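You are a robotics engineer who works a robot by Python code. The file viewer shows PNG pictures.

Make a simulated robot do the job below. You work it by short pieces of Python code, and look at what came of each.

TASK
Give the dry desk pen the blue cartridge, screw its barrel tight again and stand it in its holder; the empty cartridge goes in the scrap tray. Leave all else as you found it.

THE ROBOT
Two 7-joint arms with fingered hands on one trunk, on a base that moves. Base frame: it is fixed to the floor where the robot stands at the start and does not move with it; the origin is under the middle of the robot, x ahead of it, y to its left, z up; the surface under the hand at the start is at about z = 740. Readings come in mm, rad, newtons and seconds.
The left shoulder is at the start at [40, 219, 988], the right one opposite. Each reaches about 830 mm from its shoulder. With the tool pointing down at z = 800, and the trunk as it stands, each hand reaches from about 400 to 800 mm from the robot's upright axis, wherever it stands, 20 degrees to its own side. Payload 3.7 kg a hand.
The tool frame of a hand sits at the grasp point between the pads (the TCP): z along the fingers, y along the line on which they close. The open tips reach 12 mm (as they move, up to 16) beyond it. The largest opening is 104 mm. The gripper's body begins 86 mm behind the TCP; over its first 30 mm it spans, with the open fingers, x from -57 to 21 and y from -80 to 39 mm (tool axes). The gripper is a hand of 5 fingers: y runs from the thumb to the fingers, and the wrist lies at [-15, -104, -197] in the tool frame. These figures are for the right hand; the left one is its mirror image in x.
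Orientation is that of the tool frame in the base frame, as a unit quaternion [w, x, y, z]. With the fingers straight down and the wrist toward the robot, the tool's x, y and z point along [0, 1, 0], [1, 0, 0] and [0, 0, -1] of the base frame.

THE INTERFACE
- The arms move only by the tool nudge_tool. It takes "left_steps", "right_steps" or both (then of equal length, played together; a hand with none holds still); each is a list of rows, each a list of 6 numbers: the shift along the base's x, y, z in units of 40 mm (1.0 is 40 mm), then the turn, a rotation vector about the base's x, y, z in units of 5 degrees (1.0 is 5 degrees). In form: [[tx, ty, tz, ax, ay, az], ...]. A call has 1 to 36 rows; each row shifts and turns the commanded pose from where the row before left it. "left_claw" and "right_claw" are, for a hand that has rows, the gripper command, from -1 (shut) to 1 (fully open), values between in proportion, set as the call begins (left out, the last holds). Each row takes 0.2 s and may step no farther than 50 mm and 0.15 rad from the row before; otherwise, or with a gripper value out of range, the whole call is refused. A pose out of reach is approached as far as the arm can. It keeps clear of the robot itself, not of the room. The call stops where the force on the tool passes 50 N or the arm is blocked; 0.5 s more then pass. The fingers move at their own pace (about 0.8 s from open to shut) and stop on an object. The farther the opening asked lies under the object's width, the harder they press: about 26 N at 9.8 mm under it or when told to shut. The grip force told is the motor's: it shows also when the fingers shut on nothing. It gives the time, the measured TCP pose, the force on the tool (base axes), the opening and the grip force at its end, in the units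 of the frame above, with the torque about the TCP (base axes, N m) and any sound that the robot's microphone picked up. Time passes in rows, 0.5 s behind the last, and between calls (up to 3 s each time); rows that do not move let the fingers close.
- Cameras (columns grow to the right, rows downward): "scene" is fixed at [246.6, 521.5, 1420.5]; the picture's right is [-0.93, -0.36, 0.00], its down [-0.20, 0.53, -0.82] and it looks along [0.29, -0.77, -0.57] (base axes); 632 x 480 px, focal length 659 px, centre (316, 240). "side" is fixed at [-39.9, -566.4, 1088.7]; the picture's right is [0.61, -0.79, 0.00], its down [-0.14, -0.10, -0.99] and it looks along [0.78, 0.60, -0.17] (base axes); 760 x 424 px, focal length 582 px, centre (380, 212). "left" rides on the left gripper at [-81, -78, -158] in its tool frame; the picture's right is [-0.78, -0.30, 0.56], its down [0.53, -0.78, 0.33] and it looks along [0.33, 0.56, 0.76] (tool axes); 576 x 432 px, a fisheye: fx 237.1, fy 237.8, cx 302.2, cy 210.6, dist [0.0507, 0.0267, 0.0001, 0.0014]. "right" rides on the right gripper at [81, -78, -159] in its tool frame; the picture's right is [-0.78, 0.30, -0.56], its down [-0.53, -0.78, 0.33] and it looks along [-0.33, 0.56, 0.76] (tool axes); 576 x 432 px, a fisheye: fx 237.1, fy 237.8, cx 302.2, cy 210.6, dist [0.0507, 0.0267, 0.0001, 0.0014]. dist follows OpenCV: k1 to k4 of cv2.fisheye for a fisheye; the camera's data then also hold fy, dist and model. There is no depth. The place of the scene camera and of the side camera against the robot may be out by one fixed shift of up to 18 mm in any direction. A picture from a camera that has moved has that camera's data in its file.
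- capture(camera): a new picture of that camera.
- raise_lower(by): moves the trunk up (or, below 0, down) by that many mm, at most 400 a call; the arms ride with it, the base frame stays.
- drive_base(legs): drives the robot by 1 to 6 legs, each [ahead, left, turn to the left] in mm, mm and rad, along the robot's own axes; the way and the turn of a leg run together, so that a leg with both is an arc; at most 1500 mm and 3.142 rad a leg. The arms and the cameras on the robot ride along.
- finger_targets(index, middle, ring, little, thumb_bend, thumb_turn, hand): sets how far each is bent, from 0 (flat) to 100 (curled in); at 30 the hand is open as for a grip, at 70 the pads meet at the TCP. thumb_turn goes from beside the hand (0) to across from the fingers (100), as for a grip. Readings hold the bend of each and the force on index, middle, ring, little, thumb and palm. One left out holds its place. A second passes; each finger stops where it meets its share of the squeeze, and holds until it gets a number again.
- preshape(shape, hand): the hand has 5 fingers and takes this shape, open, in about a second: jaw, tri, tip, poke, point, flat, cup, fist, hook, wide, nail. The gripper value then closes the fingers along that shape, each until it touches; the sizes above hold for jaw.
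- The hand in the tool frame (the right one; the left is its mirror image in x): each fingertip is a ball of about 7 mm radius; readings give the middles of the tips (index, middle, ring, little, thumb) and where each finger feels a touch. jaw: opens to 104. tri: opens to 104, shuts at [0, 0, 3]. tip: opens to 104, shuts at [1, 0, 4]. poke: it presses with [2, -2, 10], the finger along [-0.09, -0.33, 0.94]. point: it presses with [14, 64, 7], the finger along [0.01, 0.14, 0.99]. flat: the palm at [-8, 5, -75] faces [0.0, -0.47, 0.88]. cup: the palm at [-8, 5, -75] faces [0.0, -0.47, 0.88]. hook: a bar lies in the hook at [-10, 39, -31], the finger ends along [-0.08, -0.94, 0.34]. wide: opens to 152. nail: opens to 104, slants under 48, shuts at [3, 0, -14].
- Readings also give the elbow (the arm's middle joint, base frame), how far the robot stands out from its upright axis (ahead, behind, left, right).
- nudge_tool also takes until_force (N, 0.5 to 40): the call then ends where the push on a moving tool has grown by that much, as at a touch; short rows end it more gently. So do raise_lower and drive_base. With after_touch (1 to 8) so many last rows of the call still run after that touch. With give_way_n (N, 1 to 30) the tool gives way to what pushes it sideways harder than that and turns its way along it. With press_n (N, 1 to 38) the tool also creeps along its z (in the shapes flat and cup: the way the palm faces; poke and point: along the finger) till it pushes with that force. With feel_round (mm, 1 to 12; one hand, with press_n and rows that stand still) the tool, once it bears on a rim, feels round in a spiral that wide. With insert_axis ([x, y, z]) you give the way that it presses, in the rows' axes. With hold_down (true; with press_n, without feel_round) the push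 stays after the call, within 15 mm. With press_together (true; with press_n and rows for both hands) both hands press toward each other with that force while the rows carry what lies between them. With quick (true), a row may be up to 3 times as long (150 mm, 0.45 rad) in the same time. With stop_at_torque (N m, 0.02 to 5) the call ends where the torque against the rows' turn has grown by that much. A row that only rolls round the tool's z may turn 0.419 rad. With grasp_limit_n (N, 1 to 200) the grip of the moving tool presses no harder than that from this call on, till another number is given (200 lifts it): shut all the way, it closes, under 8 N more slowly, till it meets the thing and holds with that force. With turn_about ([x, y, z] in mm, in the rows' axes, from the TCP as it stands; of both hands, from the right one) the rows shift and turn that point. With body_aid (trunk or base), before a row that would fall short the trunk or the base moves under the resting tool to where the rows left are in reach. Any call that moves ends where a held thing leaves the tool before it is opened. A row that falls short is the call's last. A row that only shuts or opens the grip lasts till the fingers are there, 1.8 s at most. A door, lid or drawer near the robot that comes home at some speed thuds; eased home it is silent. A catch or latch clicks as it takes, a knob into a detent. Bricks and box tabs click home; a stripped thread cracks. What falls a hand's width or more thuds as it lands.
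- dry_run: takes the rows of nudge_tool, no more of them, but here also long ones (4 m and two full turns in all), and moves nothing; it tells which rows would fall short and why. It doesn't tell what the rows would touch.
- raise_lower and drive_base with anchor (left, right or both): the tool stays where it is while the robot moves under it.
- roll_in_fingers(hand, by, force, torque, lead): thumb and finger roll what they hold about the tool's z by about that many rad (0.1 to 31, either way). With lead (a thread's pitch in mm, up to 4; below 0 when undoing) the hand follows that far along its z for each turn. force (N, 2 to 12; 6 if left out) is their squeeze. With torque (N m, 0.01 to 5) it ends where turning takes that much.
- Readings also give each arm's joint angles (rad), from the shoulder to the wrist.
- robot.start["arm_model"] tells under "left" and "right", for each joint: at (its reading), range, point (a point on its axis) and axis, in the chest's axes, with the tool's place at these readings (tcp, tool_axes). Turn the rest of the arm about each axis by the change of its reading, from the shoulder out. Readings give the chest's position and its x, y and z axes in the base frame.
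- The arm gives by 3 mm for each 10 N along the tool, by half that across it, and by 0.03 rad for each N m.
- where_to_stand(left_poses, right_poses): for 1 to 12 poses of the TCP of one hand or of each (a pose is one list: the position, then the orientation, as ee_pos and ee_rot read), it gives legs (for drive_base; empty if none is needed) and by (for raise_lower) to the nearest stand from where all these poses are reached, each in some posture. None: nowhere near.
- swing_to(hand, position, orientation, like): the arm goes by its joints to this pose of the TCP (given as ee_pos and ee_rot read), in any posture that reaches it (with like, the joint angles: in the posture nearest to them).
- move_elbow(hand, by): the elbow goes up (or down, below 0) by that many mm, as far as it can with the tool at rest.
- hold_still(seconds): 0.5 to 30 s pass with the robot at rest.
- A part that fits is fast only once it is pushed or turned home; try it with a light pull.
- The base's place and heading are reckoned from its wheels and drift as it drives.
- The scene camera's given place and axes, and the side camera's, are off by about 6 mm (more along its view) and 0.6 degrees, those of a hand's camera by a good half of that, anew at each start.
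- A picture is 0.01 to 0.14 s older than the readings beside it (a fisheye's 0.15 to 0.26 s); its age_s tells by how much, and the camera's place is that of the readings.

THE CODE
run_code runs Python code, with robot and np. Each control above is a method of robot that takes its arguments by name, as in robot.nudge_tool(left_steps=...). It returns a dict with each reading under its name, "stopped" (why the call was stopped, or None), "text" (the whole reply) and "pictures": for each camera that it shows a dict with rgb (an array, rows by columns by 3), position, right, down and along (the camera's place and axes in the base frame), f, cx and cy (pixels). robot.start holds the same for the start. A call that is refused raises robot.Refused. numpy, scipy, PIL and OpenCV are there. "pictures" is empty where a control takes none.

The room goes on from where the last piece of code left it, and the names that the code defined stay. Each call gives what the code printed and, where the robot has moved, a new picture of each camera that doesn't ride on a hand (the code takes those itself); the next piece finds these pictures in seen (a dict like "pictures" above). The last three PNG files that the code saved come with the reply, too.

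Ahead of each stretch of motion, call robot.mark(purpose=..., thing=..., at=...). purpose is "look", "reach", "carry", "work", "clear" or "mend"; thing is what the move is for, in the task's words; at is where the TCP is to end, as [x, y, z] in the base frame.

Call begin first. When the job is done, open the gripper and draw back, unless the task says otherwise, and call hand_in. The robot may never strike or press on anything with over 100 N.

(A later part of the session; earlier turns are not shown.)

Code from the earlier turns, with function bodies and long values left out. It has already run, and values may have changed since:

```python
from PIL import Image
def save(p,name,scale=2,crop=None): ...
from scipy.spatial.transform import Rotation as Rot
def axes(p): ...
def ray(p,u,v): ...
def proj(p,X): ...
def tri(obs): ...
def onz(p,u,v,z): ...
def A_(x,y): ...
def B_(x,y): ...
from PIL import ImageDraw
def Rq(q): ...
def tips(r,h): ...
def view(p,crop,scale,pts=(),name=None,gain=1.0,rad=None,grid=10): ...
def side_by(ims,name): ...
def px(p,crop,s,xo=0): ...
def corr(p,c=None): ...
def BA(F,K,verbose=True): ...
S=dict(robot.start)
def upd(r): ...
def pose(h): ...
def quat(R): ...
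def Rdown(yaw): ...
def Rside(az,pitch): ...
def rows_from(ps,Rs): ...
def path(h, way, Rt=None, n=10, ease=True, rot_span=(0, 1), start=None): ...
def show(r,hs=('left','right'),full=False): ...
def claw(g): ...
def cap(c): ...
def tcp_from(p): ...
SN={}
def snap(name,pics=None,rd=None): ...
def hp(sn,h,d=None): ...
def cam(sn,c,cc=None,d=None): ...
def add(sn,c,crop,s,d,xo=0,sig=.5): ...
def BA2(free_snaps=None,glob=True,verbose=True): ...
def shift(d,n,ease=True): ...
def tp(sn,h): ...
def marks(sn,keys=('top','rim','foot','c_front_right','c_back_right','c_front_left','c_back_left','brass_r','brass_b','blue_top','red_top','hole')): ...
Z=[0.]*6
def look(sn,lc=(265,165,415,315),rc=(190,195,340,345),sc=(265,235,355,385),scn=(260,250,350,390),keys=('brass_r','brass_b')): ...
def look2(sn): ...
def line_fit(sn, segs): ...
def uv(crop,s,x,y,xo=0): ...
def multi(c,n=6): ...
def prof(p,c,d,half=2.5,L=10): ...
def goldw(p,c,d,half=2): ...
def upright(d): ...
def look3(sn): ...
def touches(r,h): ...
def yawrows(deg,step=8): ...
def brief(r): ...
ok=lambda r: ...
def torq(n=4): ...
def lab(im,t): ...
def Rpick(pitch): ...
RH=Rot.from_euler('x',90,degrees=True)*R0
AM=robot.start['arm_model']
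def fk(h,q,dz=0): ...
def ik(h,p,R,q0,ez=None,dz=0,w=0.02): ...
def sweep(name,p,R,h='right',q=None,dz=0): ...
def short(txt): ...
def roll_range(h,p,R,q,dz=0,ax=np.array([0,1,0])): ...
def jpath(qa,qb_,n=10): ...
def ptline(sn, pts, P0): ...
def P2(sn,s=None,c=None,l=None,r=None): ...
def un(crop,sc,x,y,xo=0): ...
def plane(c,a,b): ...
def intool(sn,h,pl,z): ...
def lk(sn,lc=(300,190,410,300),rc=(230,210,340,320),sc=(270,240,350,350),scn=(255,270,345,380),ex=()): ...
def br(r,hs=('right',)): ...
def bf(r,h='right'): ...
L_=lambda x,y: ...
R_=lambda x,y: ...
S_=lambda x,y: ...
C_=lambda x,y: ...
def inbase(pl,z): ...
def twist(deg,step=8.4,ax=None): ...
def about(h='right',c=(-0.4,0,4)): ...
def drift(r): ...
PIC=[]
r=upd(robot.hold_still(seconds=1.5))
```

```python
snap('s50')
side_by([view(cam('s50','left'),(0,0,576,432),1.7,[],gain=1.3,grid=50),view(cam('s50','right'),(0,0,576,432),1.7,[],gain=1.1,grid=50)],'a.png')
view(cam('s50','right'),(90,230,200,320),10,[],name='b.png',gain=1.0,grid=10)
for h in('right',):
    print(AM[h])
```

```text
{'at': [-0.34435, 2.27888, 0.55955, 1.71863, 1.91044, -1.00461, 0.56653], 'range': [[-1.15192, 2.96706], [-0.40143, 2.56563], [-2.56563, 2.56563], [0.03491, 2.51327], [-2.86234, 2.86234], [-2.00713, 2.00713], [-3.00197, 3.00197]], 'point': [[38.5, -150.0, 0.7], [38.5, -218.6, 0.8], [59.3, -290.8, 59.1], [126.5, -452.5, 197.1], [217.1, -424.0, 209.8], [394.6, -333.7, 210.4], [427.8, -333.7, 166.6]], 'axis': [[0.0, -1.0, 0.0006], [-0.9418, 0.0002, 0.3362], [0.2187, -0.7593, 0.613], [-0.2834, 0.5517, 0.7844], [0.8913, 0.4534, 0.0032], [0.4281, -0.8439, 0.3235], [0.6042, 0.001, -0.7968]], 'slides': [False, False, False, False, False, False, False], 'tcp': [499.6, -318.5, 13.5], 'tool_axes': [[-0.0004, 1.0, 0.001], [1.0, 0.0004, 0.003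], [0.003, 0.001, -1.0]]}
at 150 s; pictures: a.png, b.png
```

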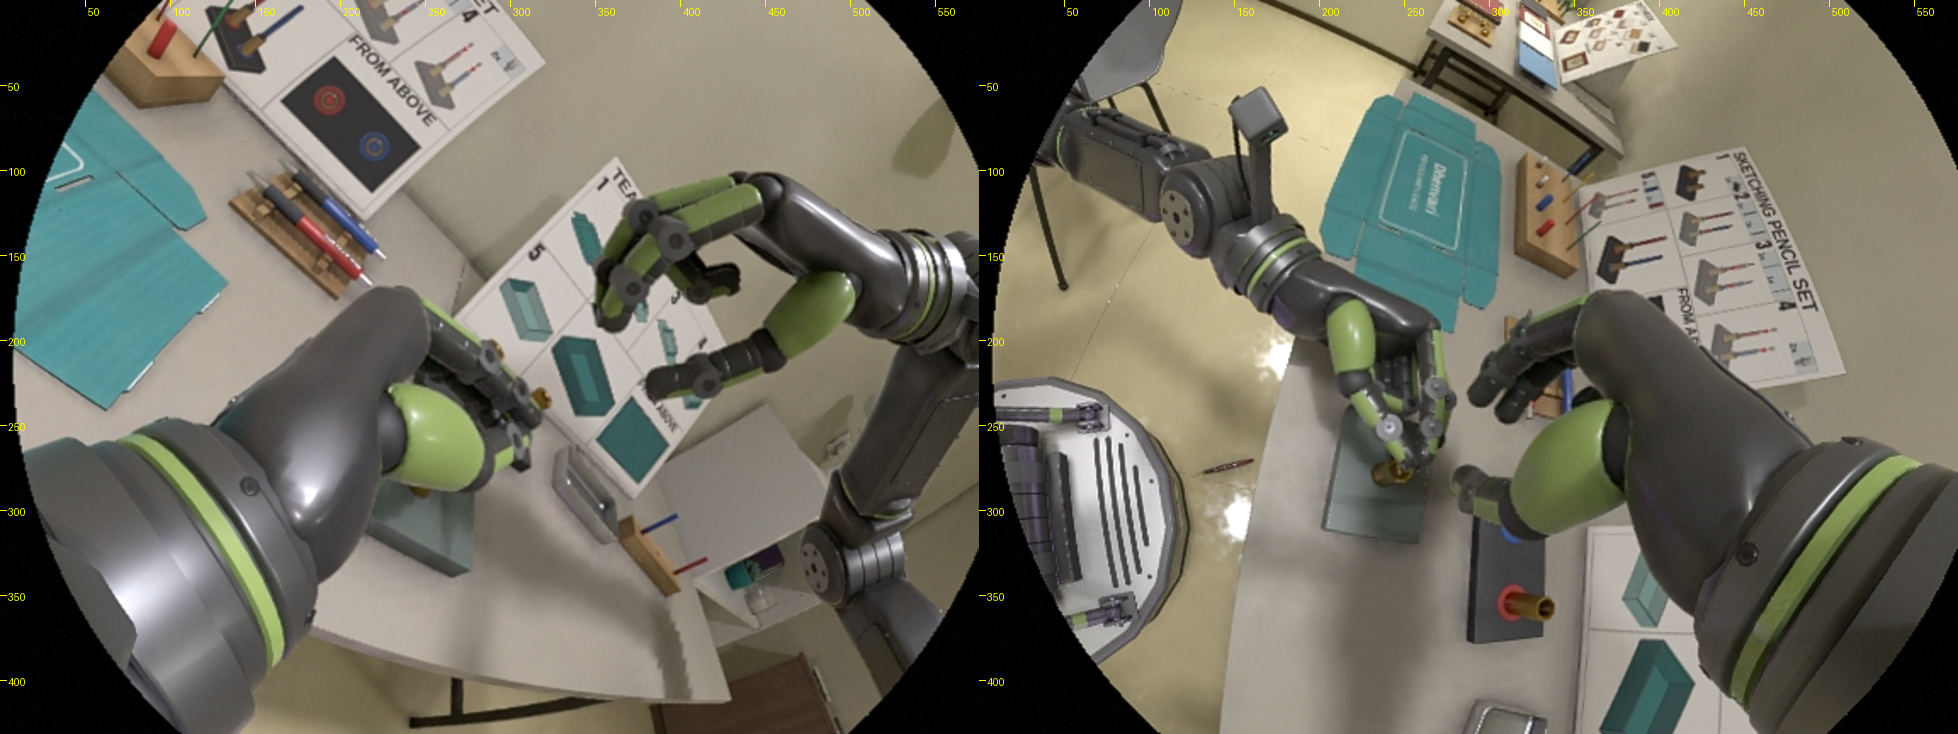

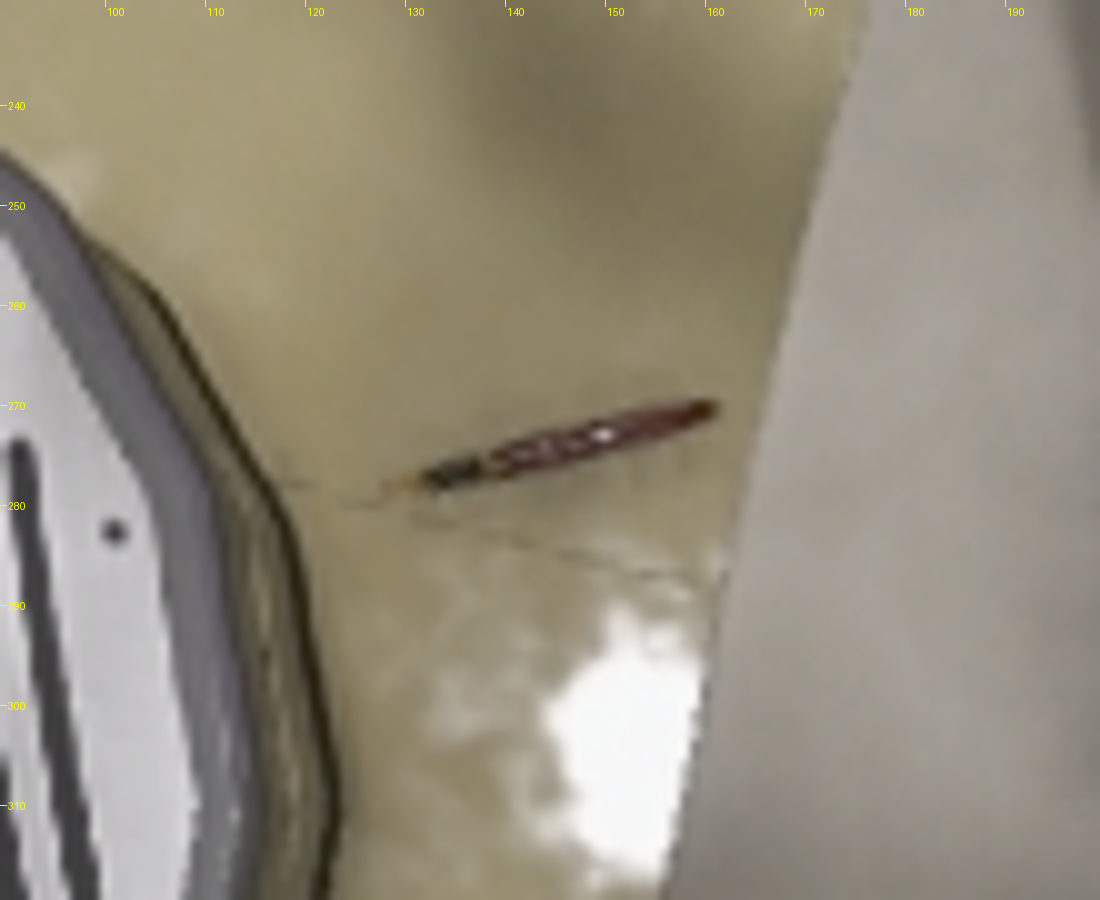

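```python
c=cam('s50','right')
nibF=onz(c,127.5,278.7,6);topF=onz(c,161.2,270,6);print(nibF,topF,np.linalg.norm(topF-nibF))
for uv_ in[(98,253),(105,258),(118,281),(123,308),(121,320),(110,345),(95,368),(60,226),(35,221)]:
    print(uv_,[onz(c,*uv_,z)[:2] for z in(30,100,200)])
for h in('right','left'):
    for pitch in(90,75,60):
        pass
P=(nibF*0.4+topF*0.6);P[2]=12
d=(topF-nibF)/np.linalg.norm(topF-nibF);az=np.degrees(np.arctan2(d[1],d[0]));print(P,az)
for yaw in(az+90,az-90):
    print(yaw,robot.where_to_stand(right_poses=[list(map(float,P))+list(map(float,quat(Rdown(yaw))))])['text'][:500])
    print(yaw,robot.where_to_stand(left_poses=[list(map(float,P))+list(map(float,quat(Rdown(yaw))))])['text'][:500])
```

```text
[288.4  71.    6. ] [430.2  82.6   6. ] 142.2736799271039
(98, 253) [array([188.1, 184.8]), array([201.2, 168.1]), array([219.8, 144.3])]
(105, 258) [array([213.7, 161.5]), array([225. , 146.3]), array([241.2, 124.7])]
(118, 281) [array([252.5,  65.3]), array([261.2,  56.7]), array([273.6,  44.3])]
(123, 308) [array([253.4, -38.8]), array([262.1, -40.4]), array([274.4, -42.8])]
(121, 320) [array([236.9, -81.2]), array([246.6, -80. ]), array([260.6, -78.2])]
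(110, 345) [array([ 176.4, -162.5]), array([ 190.2, -155.8]), array([ 210. , -146.2])]
(95, 368) [array([ 102.7, -231.5]), array([ 121.5, -220.1]), array([ 148.4, -203.9])]
(60, 226) [array([ 41.3, 311.2]), array([ 64.2, 286. ]), array([ 97., 250.])]
(35, 221) [array([-61.4, 342.6]), array([-31.5, 315.3]), array([ 11.1, 276.2])]
[373.48  77.96  12.  ] 4.676688087897568
94.67668808789757 legs: None
by: None
94.67668808789757 legs: None
by: None
-85.32331191210243 legs: None
by: None
-85.32331191210243 legs: None
by: None
at 150 s; pictures: scene, side
```

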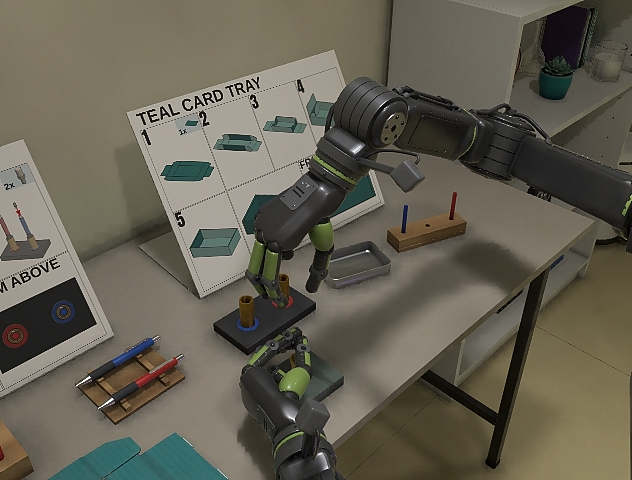

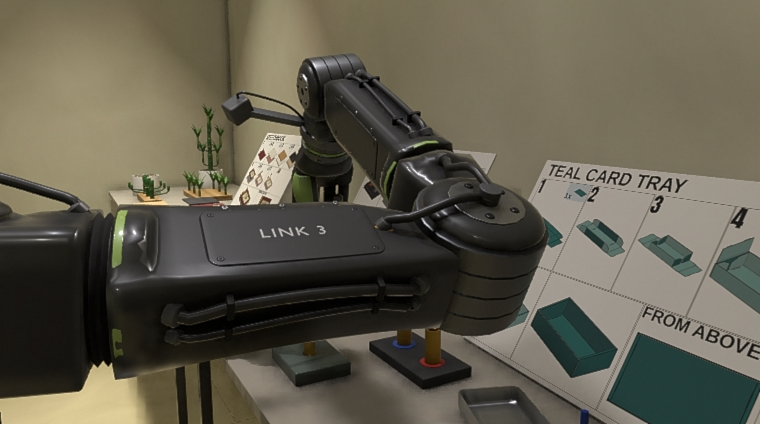

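```python
import time
def wts(p,R,h='right'):
    r=robot.where_to_stand(**{h+'_poses':[list(map(float,p))+list(map(float,quat(R)))]});return r.get('legs'),r.get('by')
t0=time.time()
for z in(12,40,80,120,160,220):
    print(z,[wts([373,78,z],Rdown(y)) for y in(0,90,-90,180)],round(time.time()-t0))
```

```text
12 [(None, None), (None, None), (None, None), (None, None)] 1
40 [([[75.0, 300.0, 0.0], [0.0, 0.0, 0.262]], -200.0), ([[75.0, 75.0, 0.0], [0.0, 0.0, 0.524]], -200.0), ([[75.0, 300.0, 0.0], [0.0, 0.0, 0.524]], -200.0), ([[225.0, 375.0, 0.0], [0.0, 0.0, 0.262]], -200.0)] 2
80 [([[75.0, 300.0, 0.0], [0.0, 0.0, 0.262]], -200.0), ([[75.0, 0.0, 0.0], [0.0, 0.0, 1.047]], -200.0), ([[225.0, 450.0, 0.0], [0.0, 0.0, 0.262]], -200.0), ([[225.0, 375.0, 0.0], [0.0, 0.0, 0.262]], -200.0)] 4
120 [([[75.0, 300.0, 0.0]], -200.0), ([[75.0, 75.0, 0.0], [0.0, 0.0, 0.524]], -200.0), ([[75.0, 300.0, 0.0], [0.0, 0.0, 0.524]], -200.0), ([[225.0, 375.0, 0.0], [0.0, 0.0, 0.262]], -200.0)] 6
160 [([[0.0, 225.0, 0.0]], -200.0), ([[75.0, 75.0, 0.0], [0.0, 0.0, 0.262]], -200.0), ([[150.0, 300.0, 0.0]], -200.0), ([[225.0, 375.0, 0.0]], -200.0)] 7
220 [([[0.0, 75.0, 0.0]], -200.0), ([[75.0, 75.0, 0.0]], -200.0), ([[75.0, 225.0, 0.0]], -200.0), ([[150.0, 300.0, 0.0]], -200.0)] 8
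at 150 s; pictures: scene, side
```

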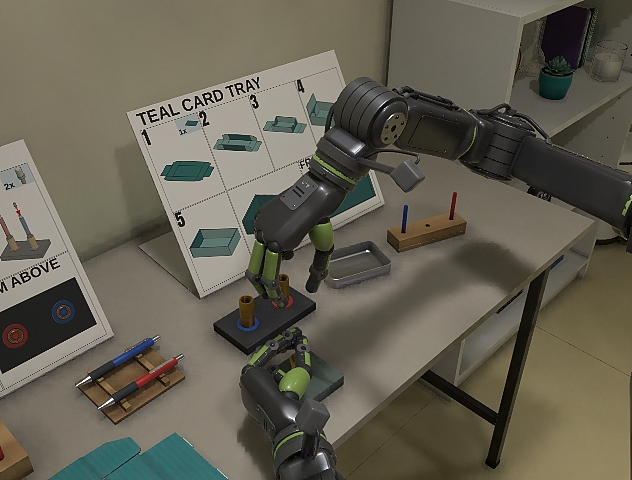

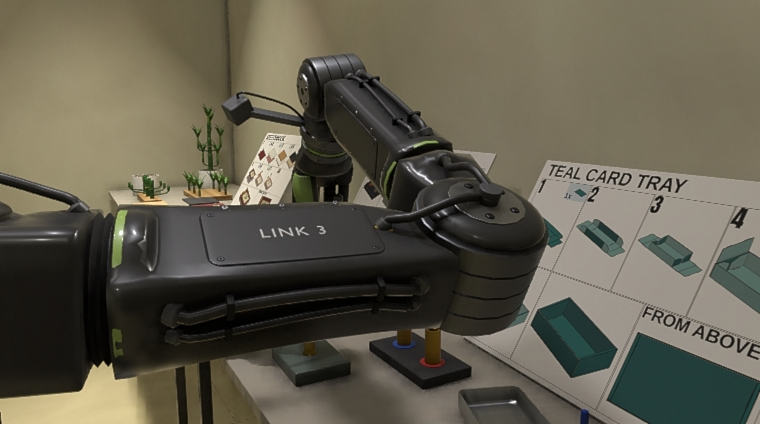

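```python
for z in(14,18,22,26,30,35):
    print(z,wts([380,78,z],Rdown(-85)),wts([113,-380,z],Rdown(-60)),wts([200,-330,z],Rdown(-100)))
c=cam('s50','right')
print('chair foot',onz(c,49,169.5,0))
s=cam('s50','scene');print('desk leg foot',onz(s,492,466,0))
sd=cam('s50','side')
view(c,(0,0,330,260),4,[],name='a.png',gain=1.2,grid=20)
view(cam('s50','left'),(150,330,520,432),4,[],name='b.png',gain=1.4,grid=20)
```

```text
14 (None, None) ([], -200.0) ([[150.0, 75.0, 0.0]], -200.0)
18 ([[75.0, 300.0, 0.0], [0.0, 0.0, 1.047]], -200.0) ([], -200.0) ([[150.0, 75.0, 0.0]], -200.0)
22 ([[75.0, 300.0, 0.0], [0.0, 0.0, 1.047]], -200.0) ([], -200.0) ([[0.0, 0.0, 0.262]], -200.0)
26 ([[75.0, 300.0, 0.0], [0.0, 0.0, 1.047]], -200.0) ([], -200.0) ([[0.0, 0.0, 0.262]], -200.0)
30 ([[75.0, 300.0, 0.0], [0.0, 0.0, 0.524]], -200.0) ([], -200.0) ([[0.0, 0.0, 0.262]], -200.0)
35 ([[75.0, 300.0, 0.0], [0.0, 0.0, 0.524]], -200.0) ([], -200.0) ([[0.0, 0.0, 0.262]], -200.0)
chair foot [-30.7 585.4   0. ]
desk leg foot [ 199.7 -615.2    0. ]
at 150 s; pictures: scene, side, a.png, b.png
```

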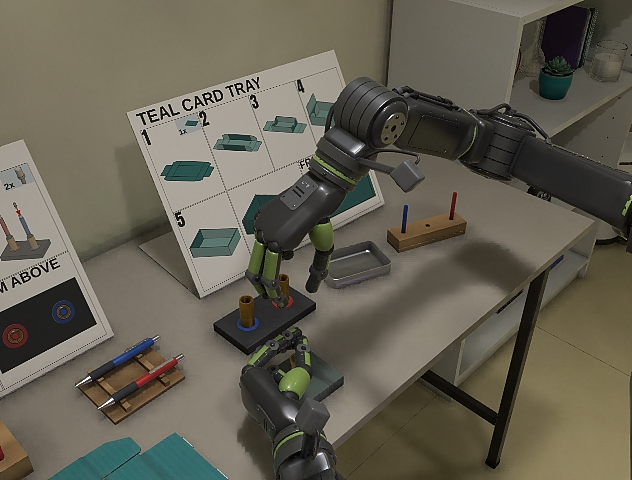

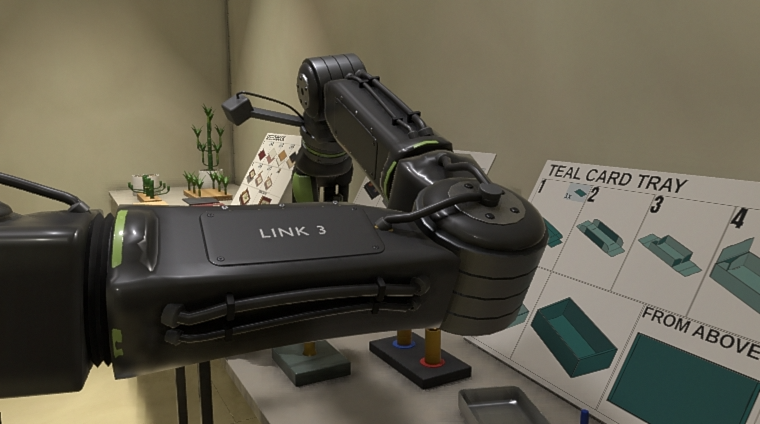

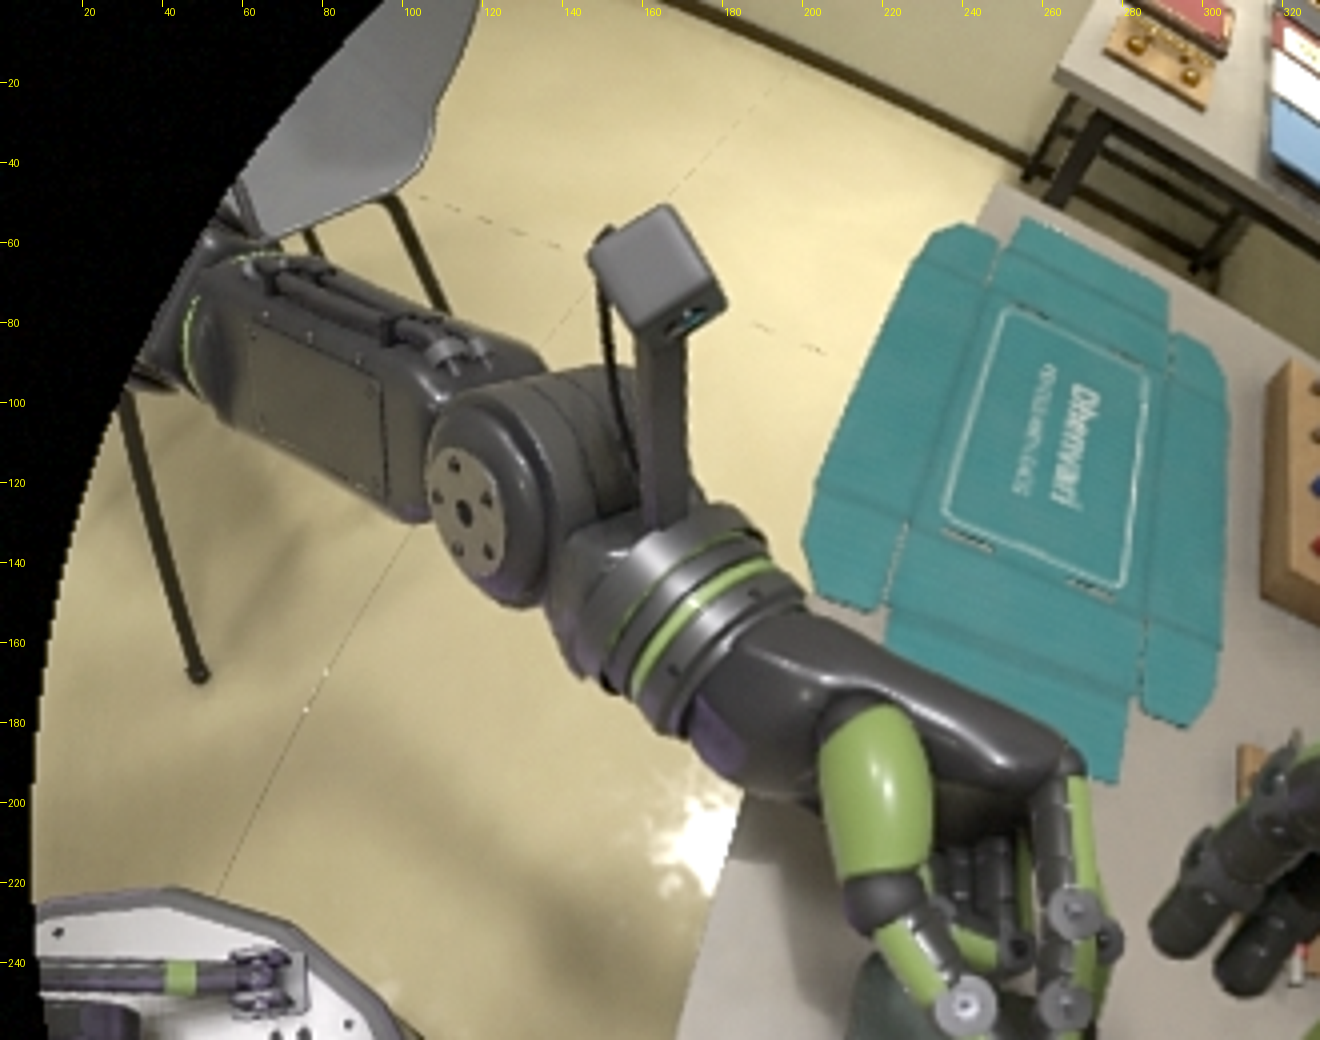

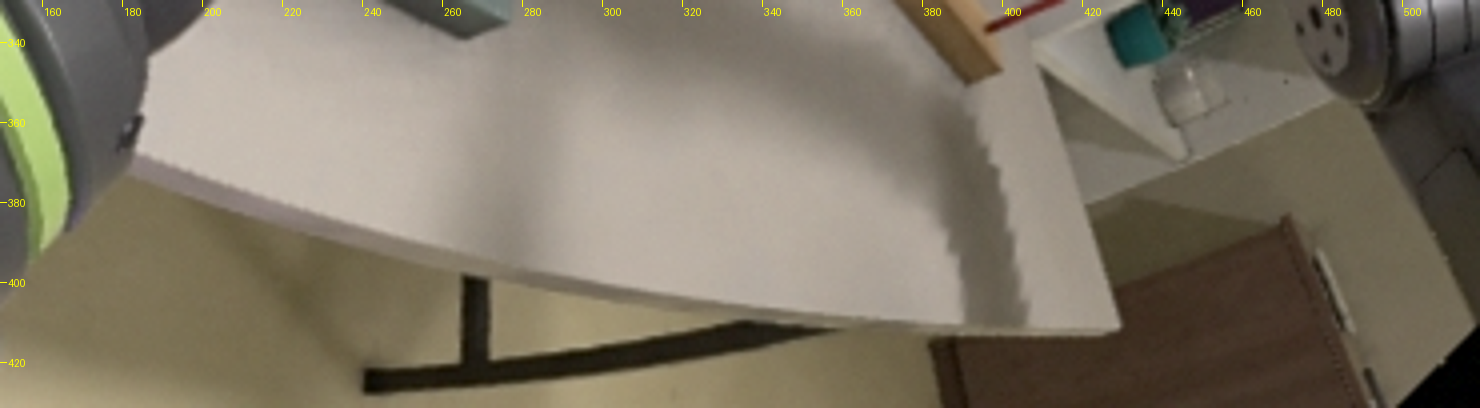

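```python
def topdown(c,z,ext=(-900,900,-1200,1200),res=3):
    xs=np.arange(ext[1],ext[0],-res);ys=np.arange(ext[3],ext[2],-res)
    X,Y=np.meshgrid(xs,ys,indexing='ij');Pw=np.stack([X,Y,np.full_like(X,z)],-1).reshape(-1,3).astype(float)
    q=(Pw-np.array(c['position']))@axes(c).T
    if c.get('model')=='fisheye':
        rr=np.hypot(q[:,0],q[:,1]);t=np.arctan2(rr,q[:,2]);k=c['dist'];td=t*(1+k[0]*t**2+k[1]*t**4+k[2]*t**6+k[3]*t**8)
        u=c['cx']+c['f']*td*q[:,0]/rr;v=c['cy']+c['fy']*td*q[:,1]/rr;u[t>1.35]=-9
    else:
        u=c['cx']+c['f']*q[:,0]/q[:,2];v=c['cy']+c['f']*q[:,1]/q[:,2];u[q[:,2]<=0]=-9
    import cv2
    im=cv2.remap(np.asarray(c['rgb']),u.reshape(X.shape).astype(np.float32),v.reshape(X.shape).astype(np.float32),cv2.INTER_LINEAR)
    im=Image.fromarray(im);d=ImageDraw.Draw(im)
    for g in range(-1200,1201,200):
        y=(ext[1]-g)/res;x=(ext[3]-g)/res;d.line([0,y,im.width,y],fill=(0,255,255),width=1) if g==0 else None;d.text((2,y),str(g),fill='yellow');d.text((x,2),str(g),fill='yellow')
        if g==0:d.line([x,0,x,im.height],fill=(0,255,255))
    return im
print(list(SN.keys()),list(robot.start['pictures'].keys()))
side_by([topdown(cam('s50','right'),0),topdown(cam('s50','left'),0)],'a.png')
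st=robot.start['pictures']
if 'right' in st:
    side_by([topdown(st['right'],0),topdown(st['left'],0)],'b.png')
k0=list(SN.keys())[0]
side_by([view(SN[k0]['pics']['left'],(0,0,576,432),1.7,grid=50),view(SN[k0]['pics']['right'],(0,0,576,432),1.7,grid=50)],'c.png')
```

```text
['s0', 's1', 's2', 's3', 's4', 's5', 's6', 's7', 's8', 's9', 's10', 's11', 's12', 's13', 's14', 's15', 's16', 's17', 's18', 's19', 's20', 's21', 's22', 's23', 's24', 's25', 's26', 's27', 's28', 's29', 's30', 's31', 's32', 's33', 's34', 's35', 's36', 's37', 's38', 's39', 's40', 's41', 's42', 's43', 's44', 's45', 's46', 's47', 's48', 's49', 's50'] ['scene', 'right', 'left', 'side']
at 150 s; pictures: a.png, b.png, c.png
```

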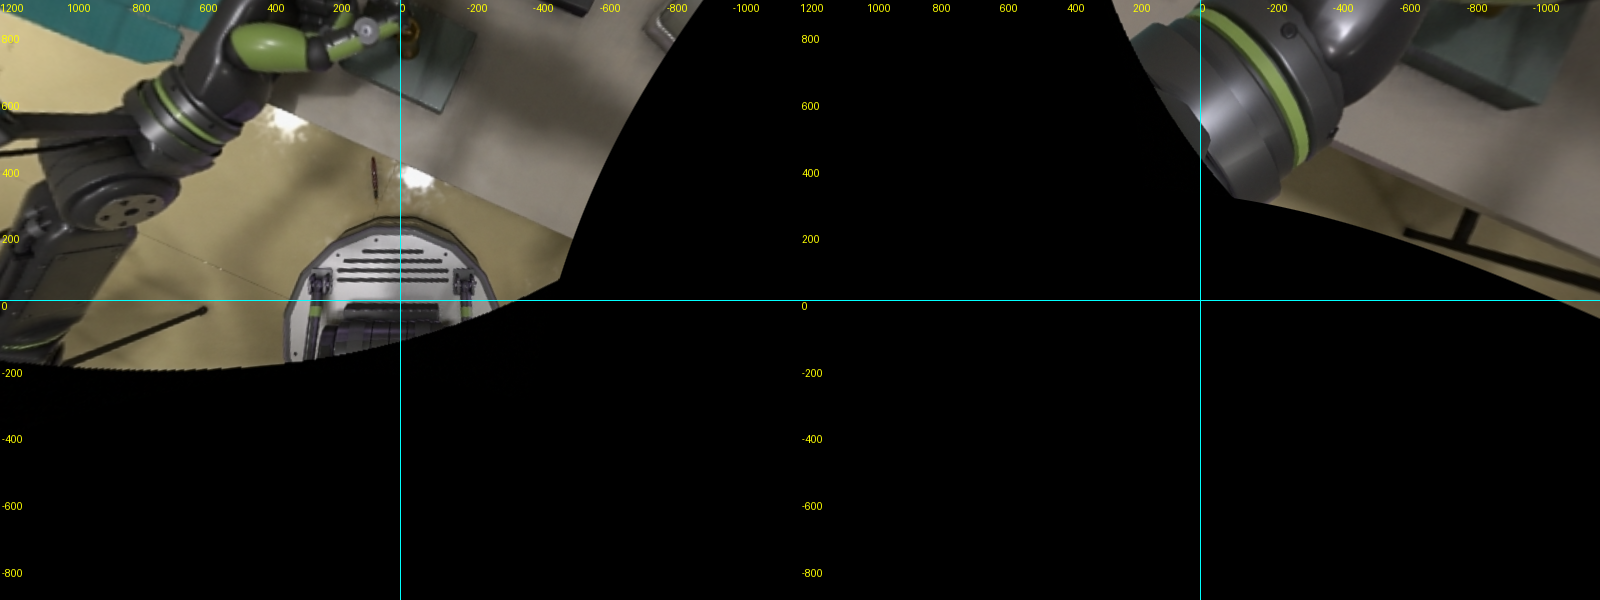

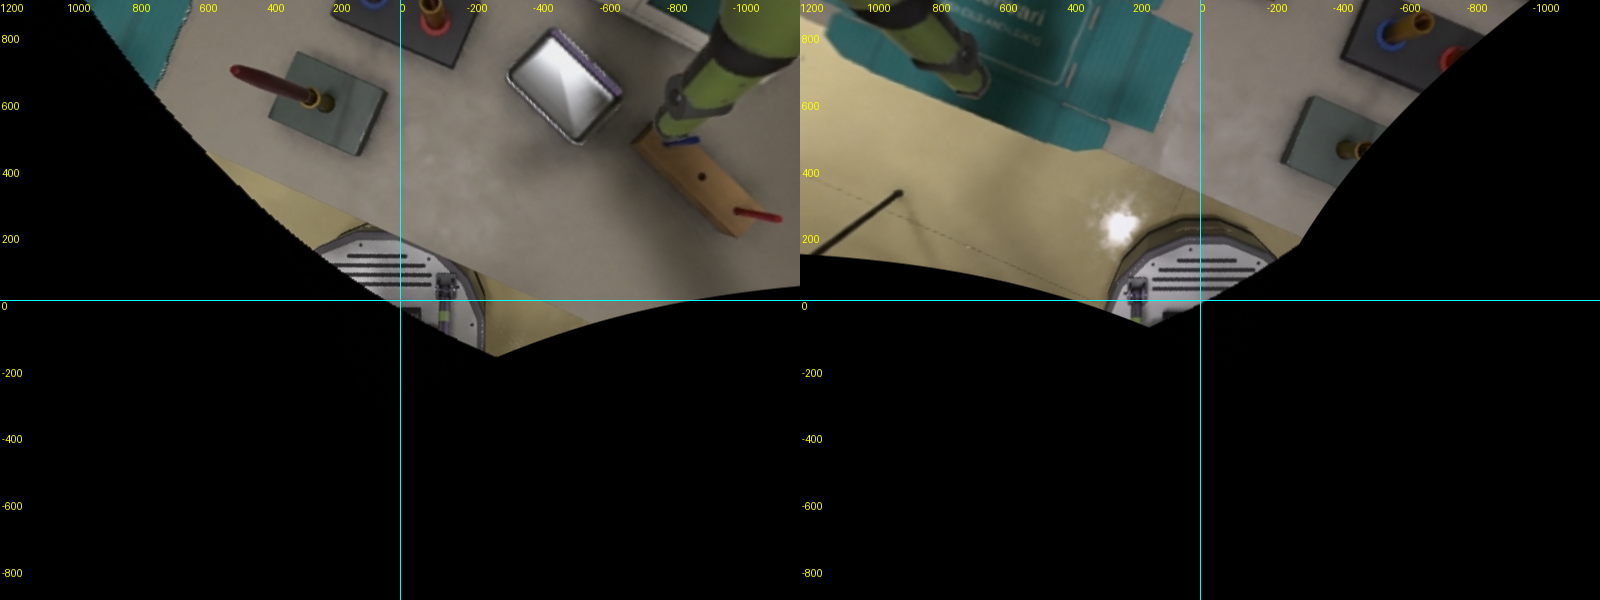

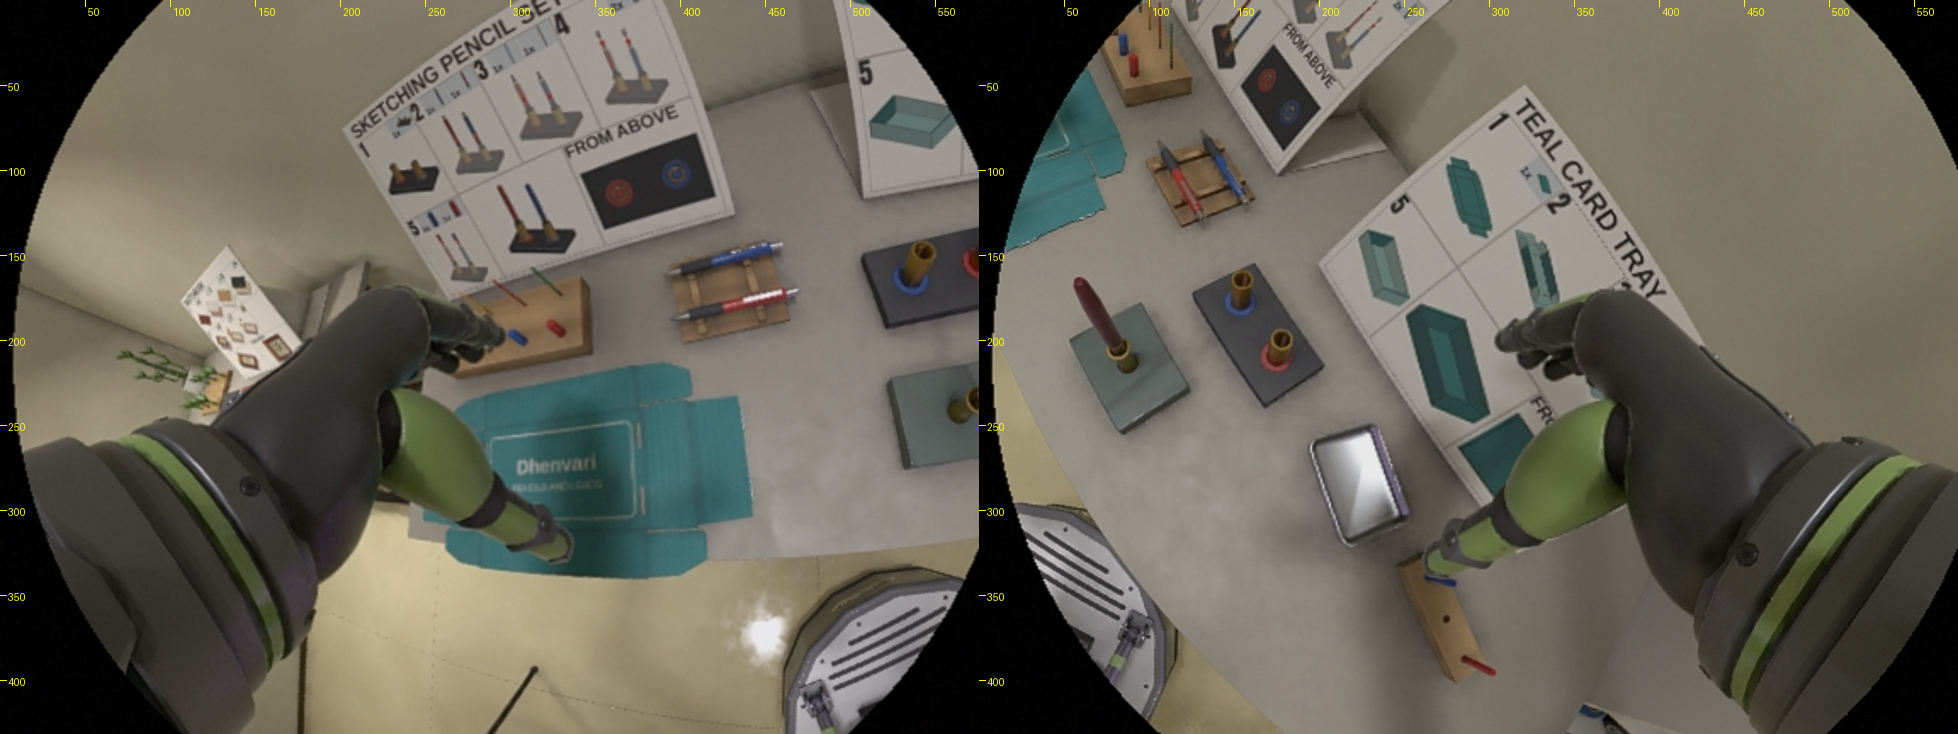

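```python
th=np.radians(-40);pos=np.array([30,-135.])
def R2(a):return np.array([[np.cos(a),-np.sin(a)],[np.sin(a),np.cos(a)]])
dF=(topF-nibF)/np.linalg.norm(topF-nibF);PF=nibF+dF*(46+38)
pr=R2(-th)@(PF[:2]-pos);yr=az+90-np.degrees(th);print(PF,pr,yr)
al=R2(-th/2)@pos/(np.sin(th/2)/(th/2));print('leg',al)
# base clearance to the nib on the way
for s in np.linspace(0,1,6):
    t_=th*s;ps=R2(t_/2)@(al*s)*(np.sinc(t_/2/np.pi));q=R2(-t_)@(nibF[:2]-ps);e=np.hypot((q[0]+90)/340,q[1]/290);print(round(s,1),q.round(),round((e-1)/e*np.hypot(q[0]+90,q[1])))
print('where',wts([pr[0],pr[1],35],Rdown(yr),'left'),wts([pr[0],pr[1],25],Rdown(yr),'left'))
n=30
lr=path('left',[[470,20,870],[340,220,850],[210,370,640],[pr[0],pr[1],385]],Rdown(yr),n,rot_span=(0.05,0.95))
rr=path('right',[[470,-80,1000],[400,-120,1190]],Rside(90,0),n)
print(np.abs(np.array(lr)[:,:3]).max()*40,np.linalg.norm(np.array(lr)[:,3:],axis=1).max()*5)
print(robot.dry_run(left_steps=lr,right_steps=rr)['text'])
```

```text
[372.12033398  77.84877203   6.        ] [125.26282732 382.96233074] 134.67668808789756
leg [  75.89540606 -118.99984764]
0.0 [288.  71.] 47
0.2 [259. 133.] 41
0.4 [221. 191.] 41
0.6 [176. 242.] 45
0.8 [123. 287.] 52
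1.0 [ 66. 324.] 62
where ([[75.0, 0.0, 0.0]], -200.0) ([[75.0, 0.0, 0.0]], -200.0)
31.63001740276536 7.14224013151838
left hand would fall short: row 9, 10, 11, 12, 13, 14, 15, 16, 17, 18, 19, 20, 21, 22, 23, 24, 25, 26, 27 (row 9: joint 4 at its end (1 is at the shoulder); short by 29.0 mm and 0.105 rad; another posture of the arm reaches the last pose; with body_aid the robot looks for a place from which the rows are in reach)
left fingertips at the last pose, as now bent (base frame): [[128.0, 391.0, 382.0], [114.0, 379.0, 382.0], [108.0, 361.0, 450.0], [101.0, 353.0, 456.0], [125.0, 379.0, 384.0]]
right fingertips at the last pose, as now bent (base frame): [[378.0, -115.0, 1181.0], [378.0, -115.0, 1199.0], [406.0, -174.0, 1215.0], [407.0, -180.0, 1226.0], [422.0, -116.0, 1190.0]]
at 150 s; pictures: scene, side
```

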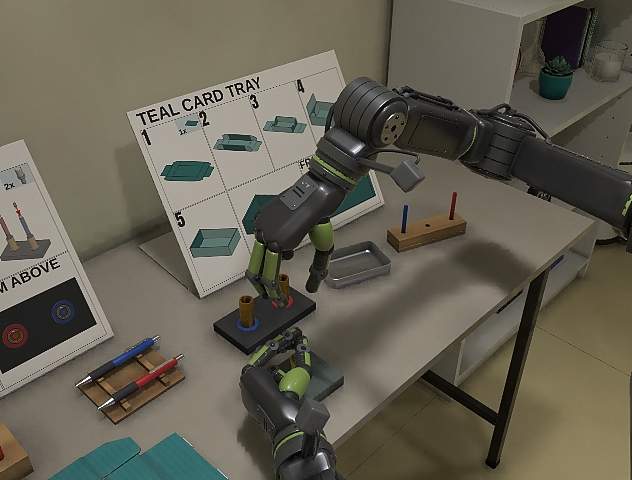

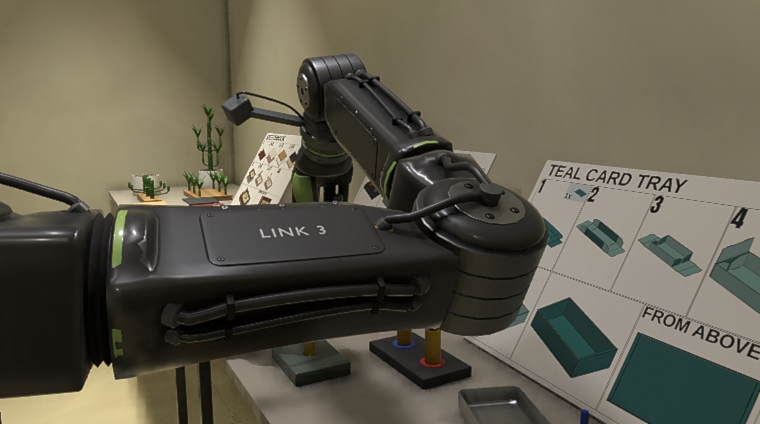

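```python
qL=np.array(S['left_joint angles']);print(qL,np.array(AM['left']['range']).round(2).T)
for p_,y_ in[((125,383),134.7),((50,383),134.7),((80,400),145),((60,410),150),((100,370),140)]:
    print(p_,y_,wts([*p_,35],Rdown(y_),'left'))
    rng=np.random.default_rng(0);sols=[]
    for k in range(6):
        q0=qL+rng.normal(0,.7,7)*(k>0)
        q,e,el=ik('left',np.array([*p_,11.]),Rdown(y_),q0,None,-224)
        if e<1: sols.append(q.round(2))
    for q in sols[:3]:print('    ',q)
```

```text
[ 0.447  0.456 -0.686  1.916  0.969 -0.37   1.292] [[-1.15 -0.4  -2.57  0.03 -2.86 -2.01 -3.  ]
 [ 2.97  2.57  2.57  2.51  2.86  2.01  3.  ]]
(125, 383) 134.7 ([[75.0, 0.0, 0.0]], -200.0)
     [-0.04  0.37 -0.65  0.77  0.17 -1.17  2.83]
     [-0.02  0.39 -0.73  0.77  0.23 -1.16  2.86]
     [-0.11  0.17 -0.06  0.77  2.85  1.15 -0.57]
(50, 383) 134.7 ([], -200.0)
     [-0.24  0.39 -0.56  0.9   0.07 -1.13  2.88]
     [-0.26  0.35 -0.45  0.9   0.   -1.13  2.83]
     [-0.31  0.19 -0.06  0.9   2.86  1.1  -0.52]
(80, 400) 145 ([[75.0, 0.0, 0.0]], -200.0)
     [-0.13  0.39 -0.5   0.79  0.21 -1.15  2.85]
     [-0.1   0.43 -0.63  0.79  0.3  -1.13  2.91]
     [-0.18  0.15  0.13  0.79  2.86  1.14 -0.57]
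(60, 410) 150 ([[0.0, 75.0, 0.0]], -200.0)
     [-0.15  0.43 -0.53  0.78  0.31 -1.12  2.9 ]
     [-0.11  0.48 -0.69  0.78  0.42 -1.1   2.96]
     [ 0.41  0.53 -2.2   0.78  1.43 -0.7  -2.94]
(100, 370) 140 ([[75.0, 0.0, 0.0]], -200.0)
     [-0.12  0.33 -0.49  0.82  0.1  -1.2   2.85]
     [-0.08  0.38 -0.64  0.82  0.21 -1.19  2.91]
     [-0.17  0.13  0.03  0.82  2.83  1.17 -0.54]
at 150 s; pictures: scene, side
```

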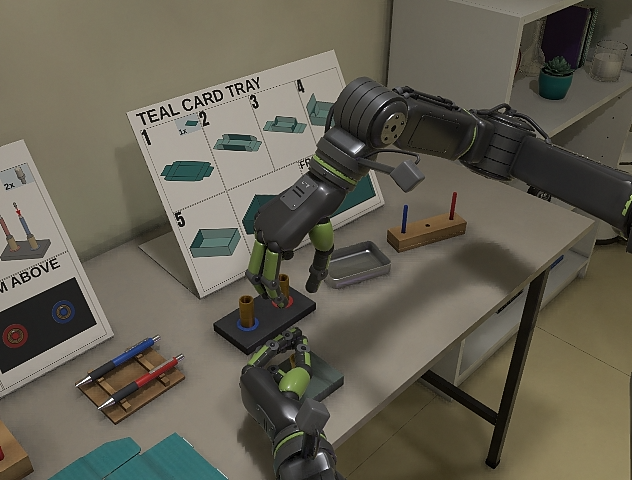

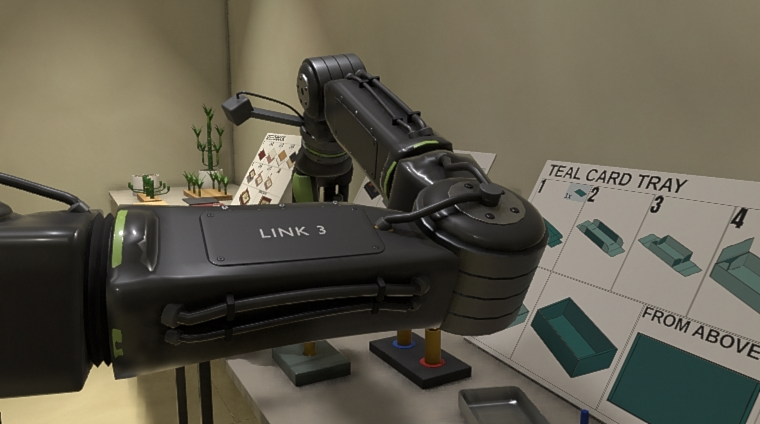

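```python
th=np.radians(-38);yr=az+90-np.degrees(th);pr=np.array([112,380.]);pos=PF[:2]-R2(th)@pr
nE=np.array([-0.917,0.399]);dE=lambda p:(np.array(p[:2])-[438,68])@nE
print('pos',pos,dE(pos),'shoulders',dE(pos+R2(th)@[38,219]),dE(pos+R2(th)@[38,-219]))
al=R2(-th/2)@pos/(np.sin(th/2)/(th/2));print('leg',al)
for s in np.linspace(0,1,6):
    t_=th*s;ps=R2(t_/2)@(al*s)*(np.sinc(t_/2/np.pi));q=R2(-t_)@(nibF[:2]-ps);e=np.hypot((q[0]+90)/340,q[1]/290);print(round(s,1),q.round(),round((e-1)/e*np.hypot(q[0]+90,q[1])))
q=np.array([-0.04,0.37,-0.65,0.77,0.17,-1.17,2.83])
for z in(160,80,11,0,-10,-20,-30):
    q,e,el=ik('left',np.array([*pr,z]),Rdown(yr),q,None,-224);print(z,q.round(2),round(e,1),el.round())
    if z==160:qH=q.copy()
for s in np.linspace(0,1,11):
    p_,R_2,pts=fk('left',qL+(qH-qL)*s);print(round(s,1),p_.round(),'edge',dE(p_).round(),'z',R_2.apply([0,0,1]).round(2),'y',R_2.apply([0,1,0]).round(2),'elb',pts[3].round(),'wr',pts[5].round())
```

```text
pos [  49.91176895 -152.6412291 ] 267.84105745947676 shoulders 176.26555865199356 285.829192248825
leg [  98.68641539 -130.4532462 ]
0.0 [288.  71.] 47
0.2 [255. 133.] 38
0.4 [214. 190.] 35
0.6 [165. 242.] 38
0.8 [110. 286.] 46
1.0 [ 50. 323.] 56
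160 [-0.4   0.67 -0.47  1.7   0.22 -1.66  2.88] 0.0 [-42. 408. 523.]
80 [-0.26  0.54 -0.57  1.3   0.16 -1.43  2.86] 0.0 [-13. 372. 491.]
11 [-0.06  0.4  -0.72  0.81  0.19 -1.16  2.87] 0.0 [ 37. 330. 466.]
0 [-0.02  0.36 -0.73  0.7   0.18 -1.1   2.86] 0.0 [ 48. 318. 462.]
-10 [ 0.02  0.32 -0.75  0.58  0.19 -1.03  2.85] 0.0 [ 62. 305. 459.]
-20 [ 0.08  0.26 -0.76  0.39  0.19 -0.94  2.83] 0.0 [ 80. 285. 456.]
-30 [ 0.17  0.17 -0.87  0.13  0.29 -0.79  2.81] 3.8 [107. 257. 456.]
0.0 [484. -46. 838.] edge -88.0 z [-0. -1.  0.] y [ 1. -0.  0.] elb [180. 347. 733.] wr [380. 151. 821.]
0.1 [483. -29. 766.] edge -80.0 z [ 0.03 -1.   -0.07] y [ 0.97  0.05 -0.24] elb [157. 353. 725.] wr [371. 164. 790.]
0.2 [473.  -4. 695.] edge -61.0 z [ 0.08 -0.99 -0.15] y [ 0.88  0.14 -0.46] elb [134. 360. 719.] wr [360. 177. 760.]
0.3 [455.  27. 625.] edge -32.0 z [ 0.12 -0.96 -0.25] y [ 0.73  0.26 -0.64] elb [111. 366. 715.] wr [345. 190. 731.]
0.4 [427.  64. 560.] edge 9.0 z [ 0.16 -0.91 -0.37] y [ 0.53  0.4  -0.75] elb [ 87. 372. 714.] wr [328. 204. 703.]
0.5 [390. 108. 501.] edge 60.0 z [ 0.19 -0.84 -0.5 ] y [ 0.29  0.54 -0.79] elb [ 64. 378. 714.] wr [307. 218. 677.]
0.6 [344. 157. 451.] edge 122.0 z [ 0.2  -0.74 -0.64] y [ 0.05  0.66 -0.75] elb [ 41. 384. 717.] wr [284. 233. 653.]
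0.7 [291. 211. 413.] edge 192.0 z [ 0.19 -0.6  -0.77] y [-0.19  0.75 -0.63] elb [ 19. 391. 722.] wr [259. 248. 631.]
0.8 [233. 267. 388.] edge 268.0 z [ 0.15 -0.43 -0.89] y [-0.4   0.8  -0.45] elb [ -2. 396. 728.] wr [232. 262. 612.]
0.9 [172. 324. 378.] edge 346.0 z [ 0.08 -0.23 -0.97] y [-0.56  0.79 -0.23] elb [-22. 402. 737.] wr [202. 278. 595.]
1.0 [112. 380. 384.] edge 423.0 z [-0.  0. -1.] y [-0.68  0.74  0.  ] elb [-42. 408. 747.] wr [172. 293. 581.]
at 150 s; pictures: none, as the robot has not moved
```

```python
from scipy.interpolate import CubicSpline
def jrows(h,qs,ts,pe,Re,n,start=None,dz=0):
    # rows that follow a joint-space spline, pinned to the measured start and the wanted end
    p0,Ra=start or pose(h);cs=CubicSpline(ts,np.array(qs),bc_type='natural')
    t=np.linspace(0,1,n+1);t=0.4*t+0.6*(3*t**2-2*t**3)
    F=[fk(h,cs(x),dz) for x in t]
    e0=p0-F[0][0];e1=np.array(pe)-F[-1][0];r0=(Ra*F[0][1].inv()).as_rotvec();r1=(Re*F[-1][1].inv()).as_rotvec()
    ps=np.array([f[0]+e0*(1-x)+e1*x for f,x in zip(F,t)]);Rs=[Rot.from_rotvec(r0*(1-x)+r1*x)*f[1] for f,x in zip(F,t)]
    return rows_from(ps,Rs),ps,Rs
qa,e,el=ik('left',np.array([450,50,862.]),Rside(-90,5),qL);print(qa.round(2),e)
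qb,e,el=ik('left',np.array([365,175,790.]),Rside(-90,20),qa);print(qb.round(2),e)
n=32
lr,ps,Rs=jrows('left',[qL,qa,qb,qH],[0,.15,.36,1],[*pr,385],Rdown(yr),n)
for p_,R_2 in list(zip(ps,Rs))[::2]:print(p_.round(),dE(p_).round(),'little',(p_+R_2.apply([45,0,-45])).round(),dE(p_+R_2.apply([45,0,-45])).round())
rr=path('right',[[470,-80,1000],[400,-120,1190]],RH,n)
print(np.linalg.norm(np.array(lr)[:,:3],axis=1).max()*40,np.linalg.norm(np.array(lr)[:,3:],axis=1).max()*5)
print(robot.dry_run(left_steps=lr,right_steps=rr)['text'])
q,e,el=ik('right',np.array([400,-120,1190.]),RH,np.array(S['right_joint angles']));print(q.round(2),e,el.round())
```

```text
[ 0.33  0.75 -0.47  2.13  1.24 -0.48  1.19] 0.00019466071056534052
[-0.43  1.15  0.09  2.24  1.94 -0.4   0.41] 0.0006641900730455548
[487. -45. 836.] -90.0 little [487.   0. 791.] -72.0
[483. -25. 846.] -78.0 little [483.  21. 801.] -60.0
[474.   3. 857.] -59.0 little [474.  49. 814.] -41.0
[459.  38. 862.] -31.0 little [459.  86. 821.] -12.0
[436.  83. 850.] 8.0 little [435. 134. 812.] 29.0
[405. 132. 826.] 55.0 little [405. 185. 792.] 77.0
[374. 169. 797.] 99.0 little [374. 226. 769.] 122.0
[346. 190. 765.] 133.0 little [346. 249. 742.] 157.0
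[317. 204. 728.] 165.0 little [315. 264. 707.] 191.0
[284. 222. 681.] 203.0 little [276. 282. 664.] 234.0
[245. 244. 625.] 247.0 little [228. 305. 616.] 287.0
[202. 271. 561.] 297.0 little [174. 328. 567.] 345.0
[160. 298. 496.] 347.0 little [125. 344. 523.] 397.0
[126. 324. 441.] 389.0 little [ 90. 352. 486.] 432.0
[107. 349. 404.] 415.0 little [ 74. 353. 458.] 448.0
[105. 368. 388.] 425.0 little [ 72. 352. 440.] 449.0
[112. 380. 385.] 423.0 little [ 79. 349. 430.] 442.0
41.76792329905642 12.749481160723581
every row is in reach
left fingertips at the last pose, as now bent (base frame): [[115.0, 388.0, 382.0], [101.0, 376.0, 382.0], [94.0, 359.0, 450.0], [87.0, 351.0, 456.0], [112.0, 376.0, 384.0]]
right fingertips at the last pose, as now bent (base frame): [[420.0, -115.0, 1199.0], [420.0, -115.0, 1181.0], [392.0, -174.0, 1164.0], [392.0, -180.0, 1153.0], [376.0, -116.0, 1190.0]]
[ 1.56  1.22 -0.82  2.13  1.8  -0.62  1.75] 0.0001333360773128124 [ 163. -513. 1000.]
at 150 s; pictures: scene, side
```

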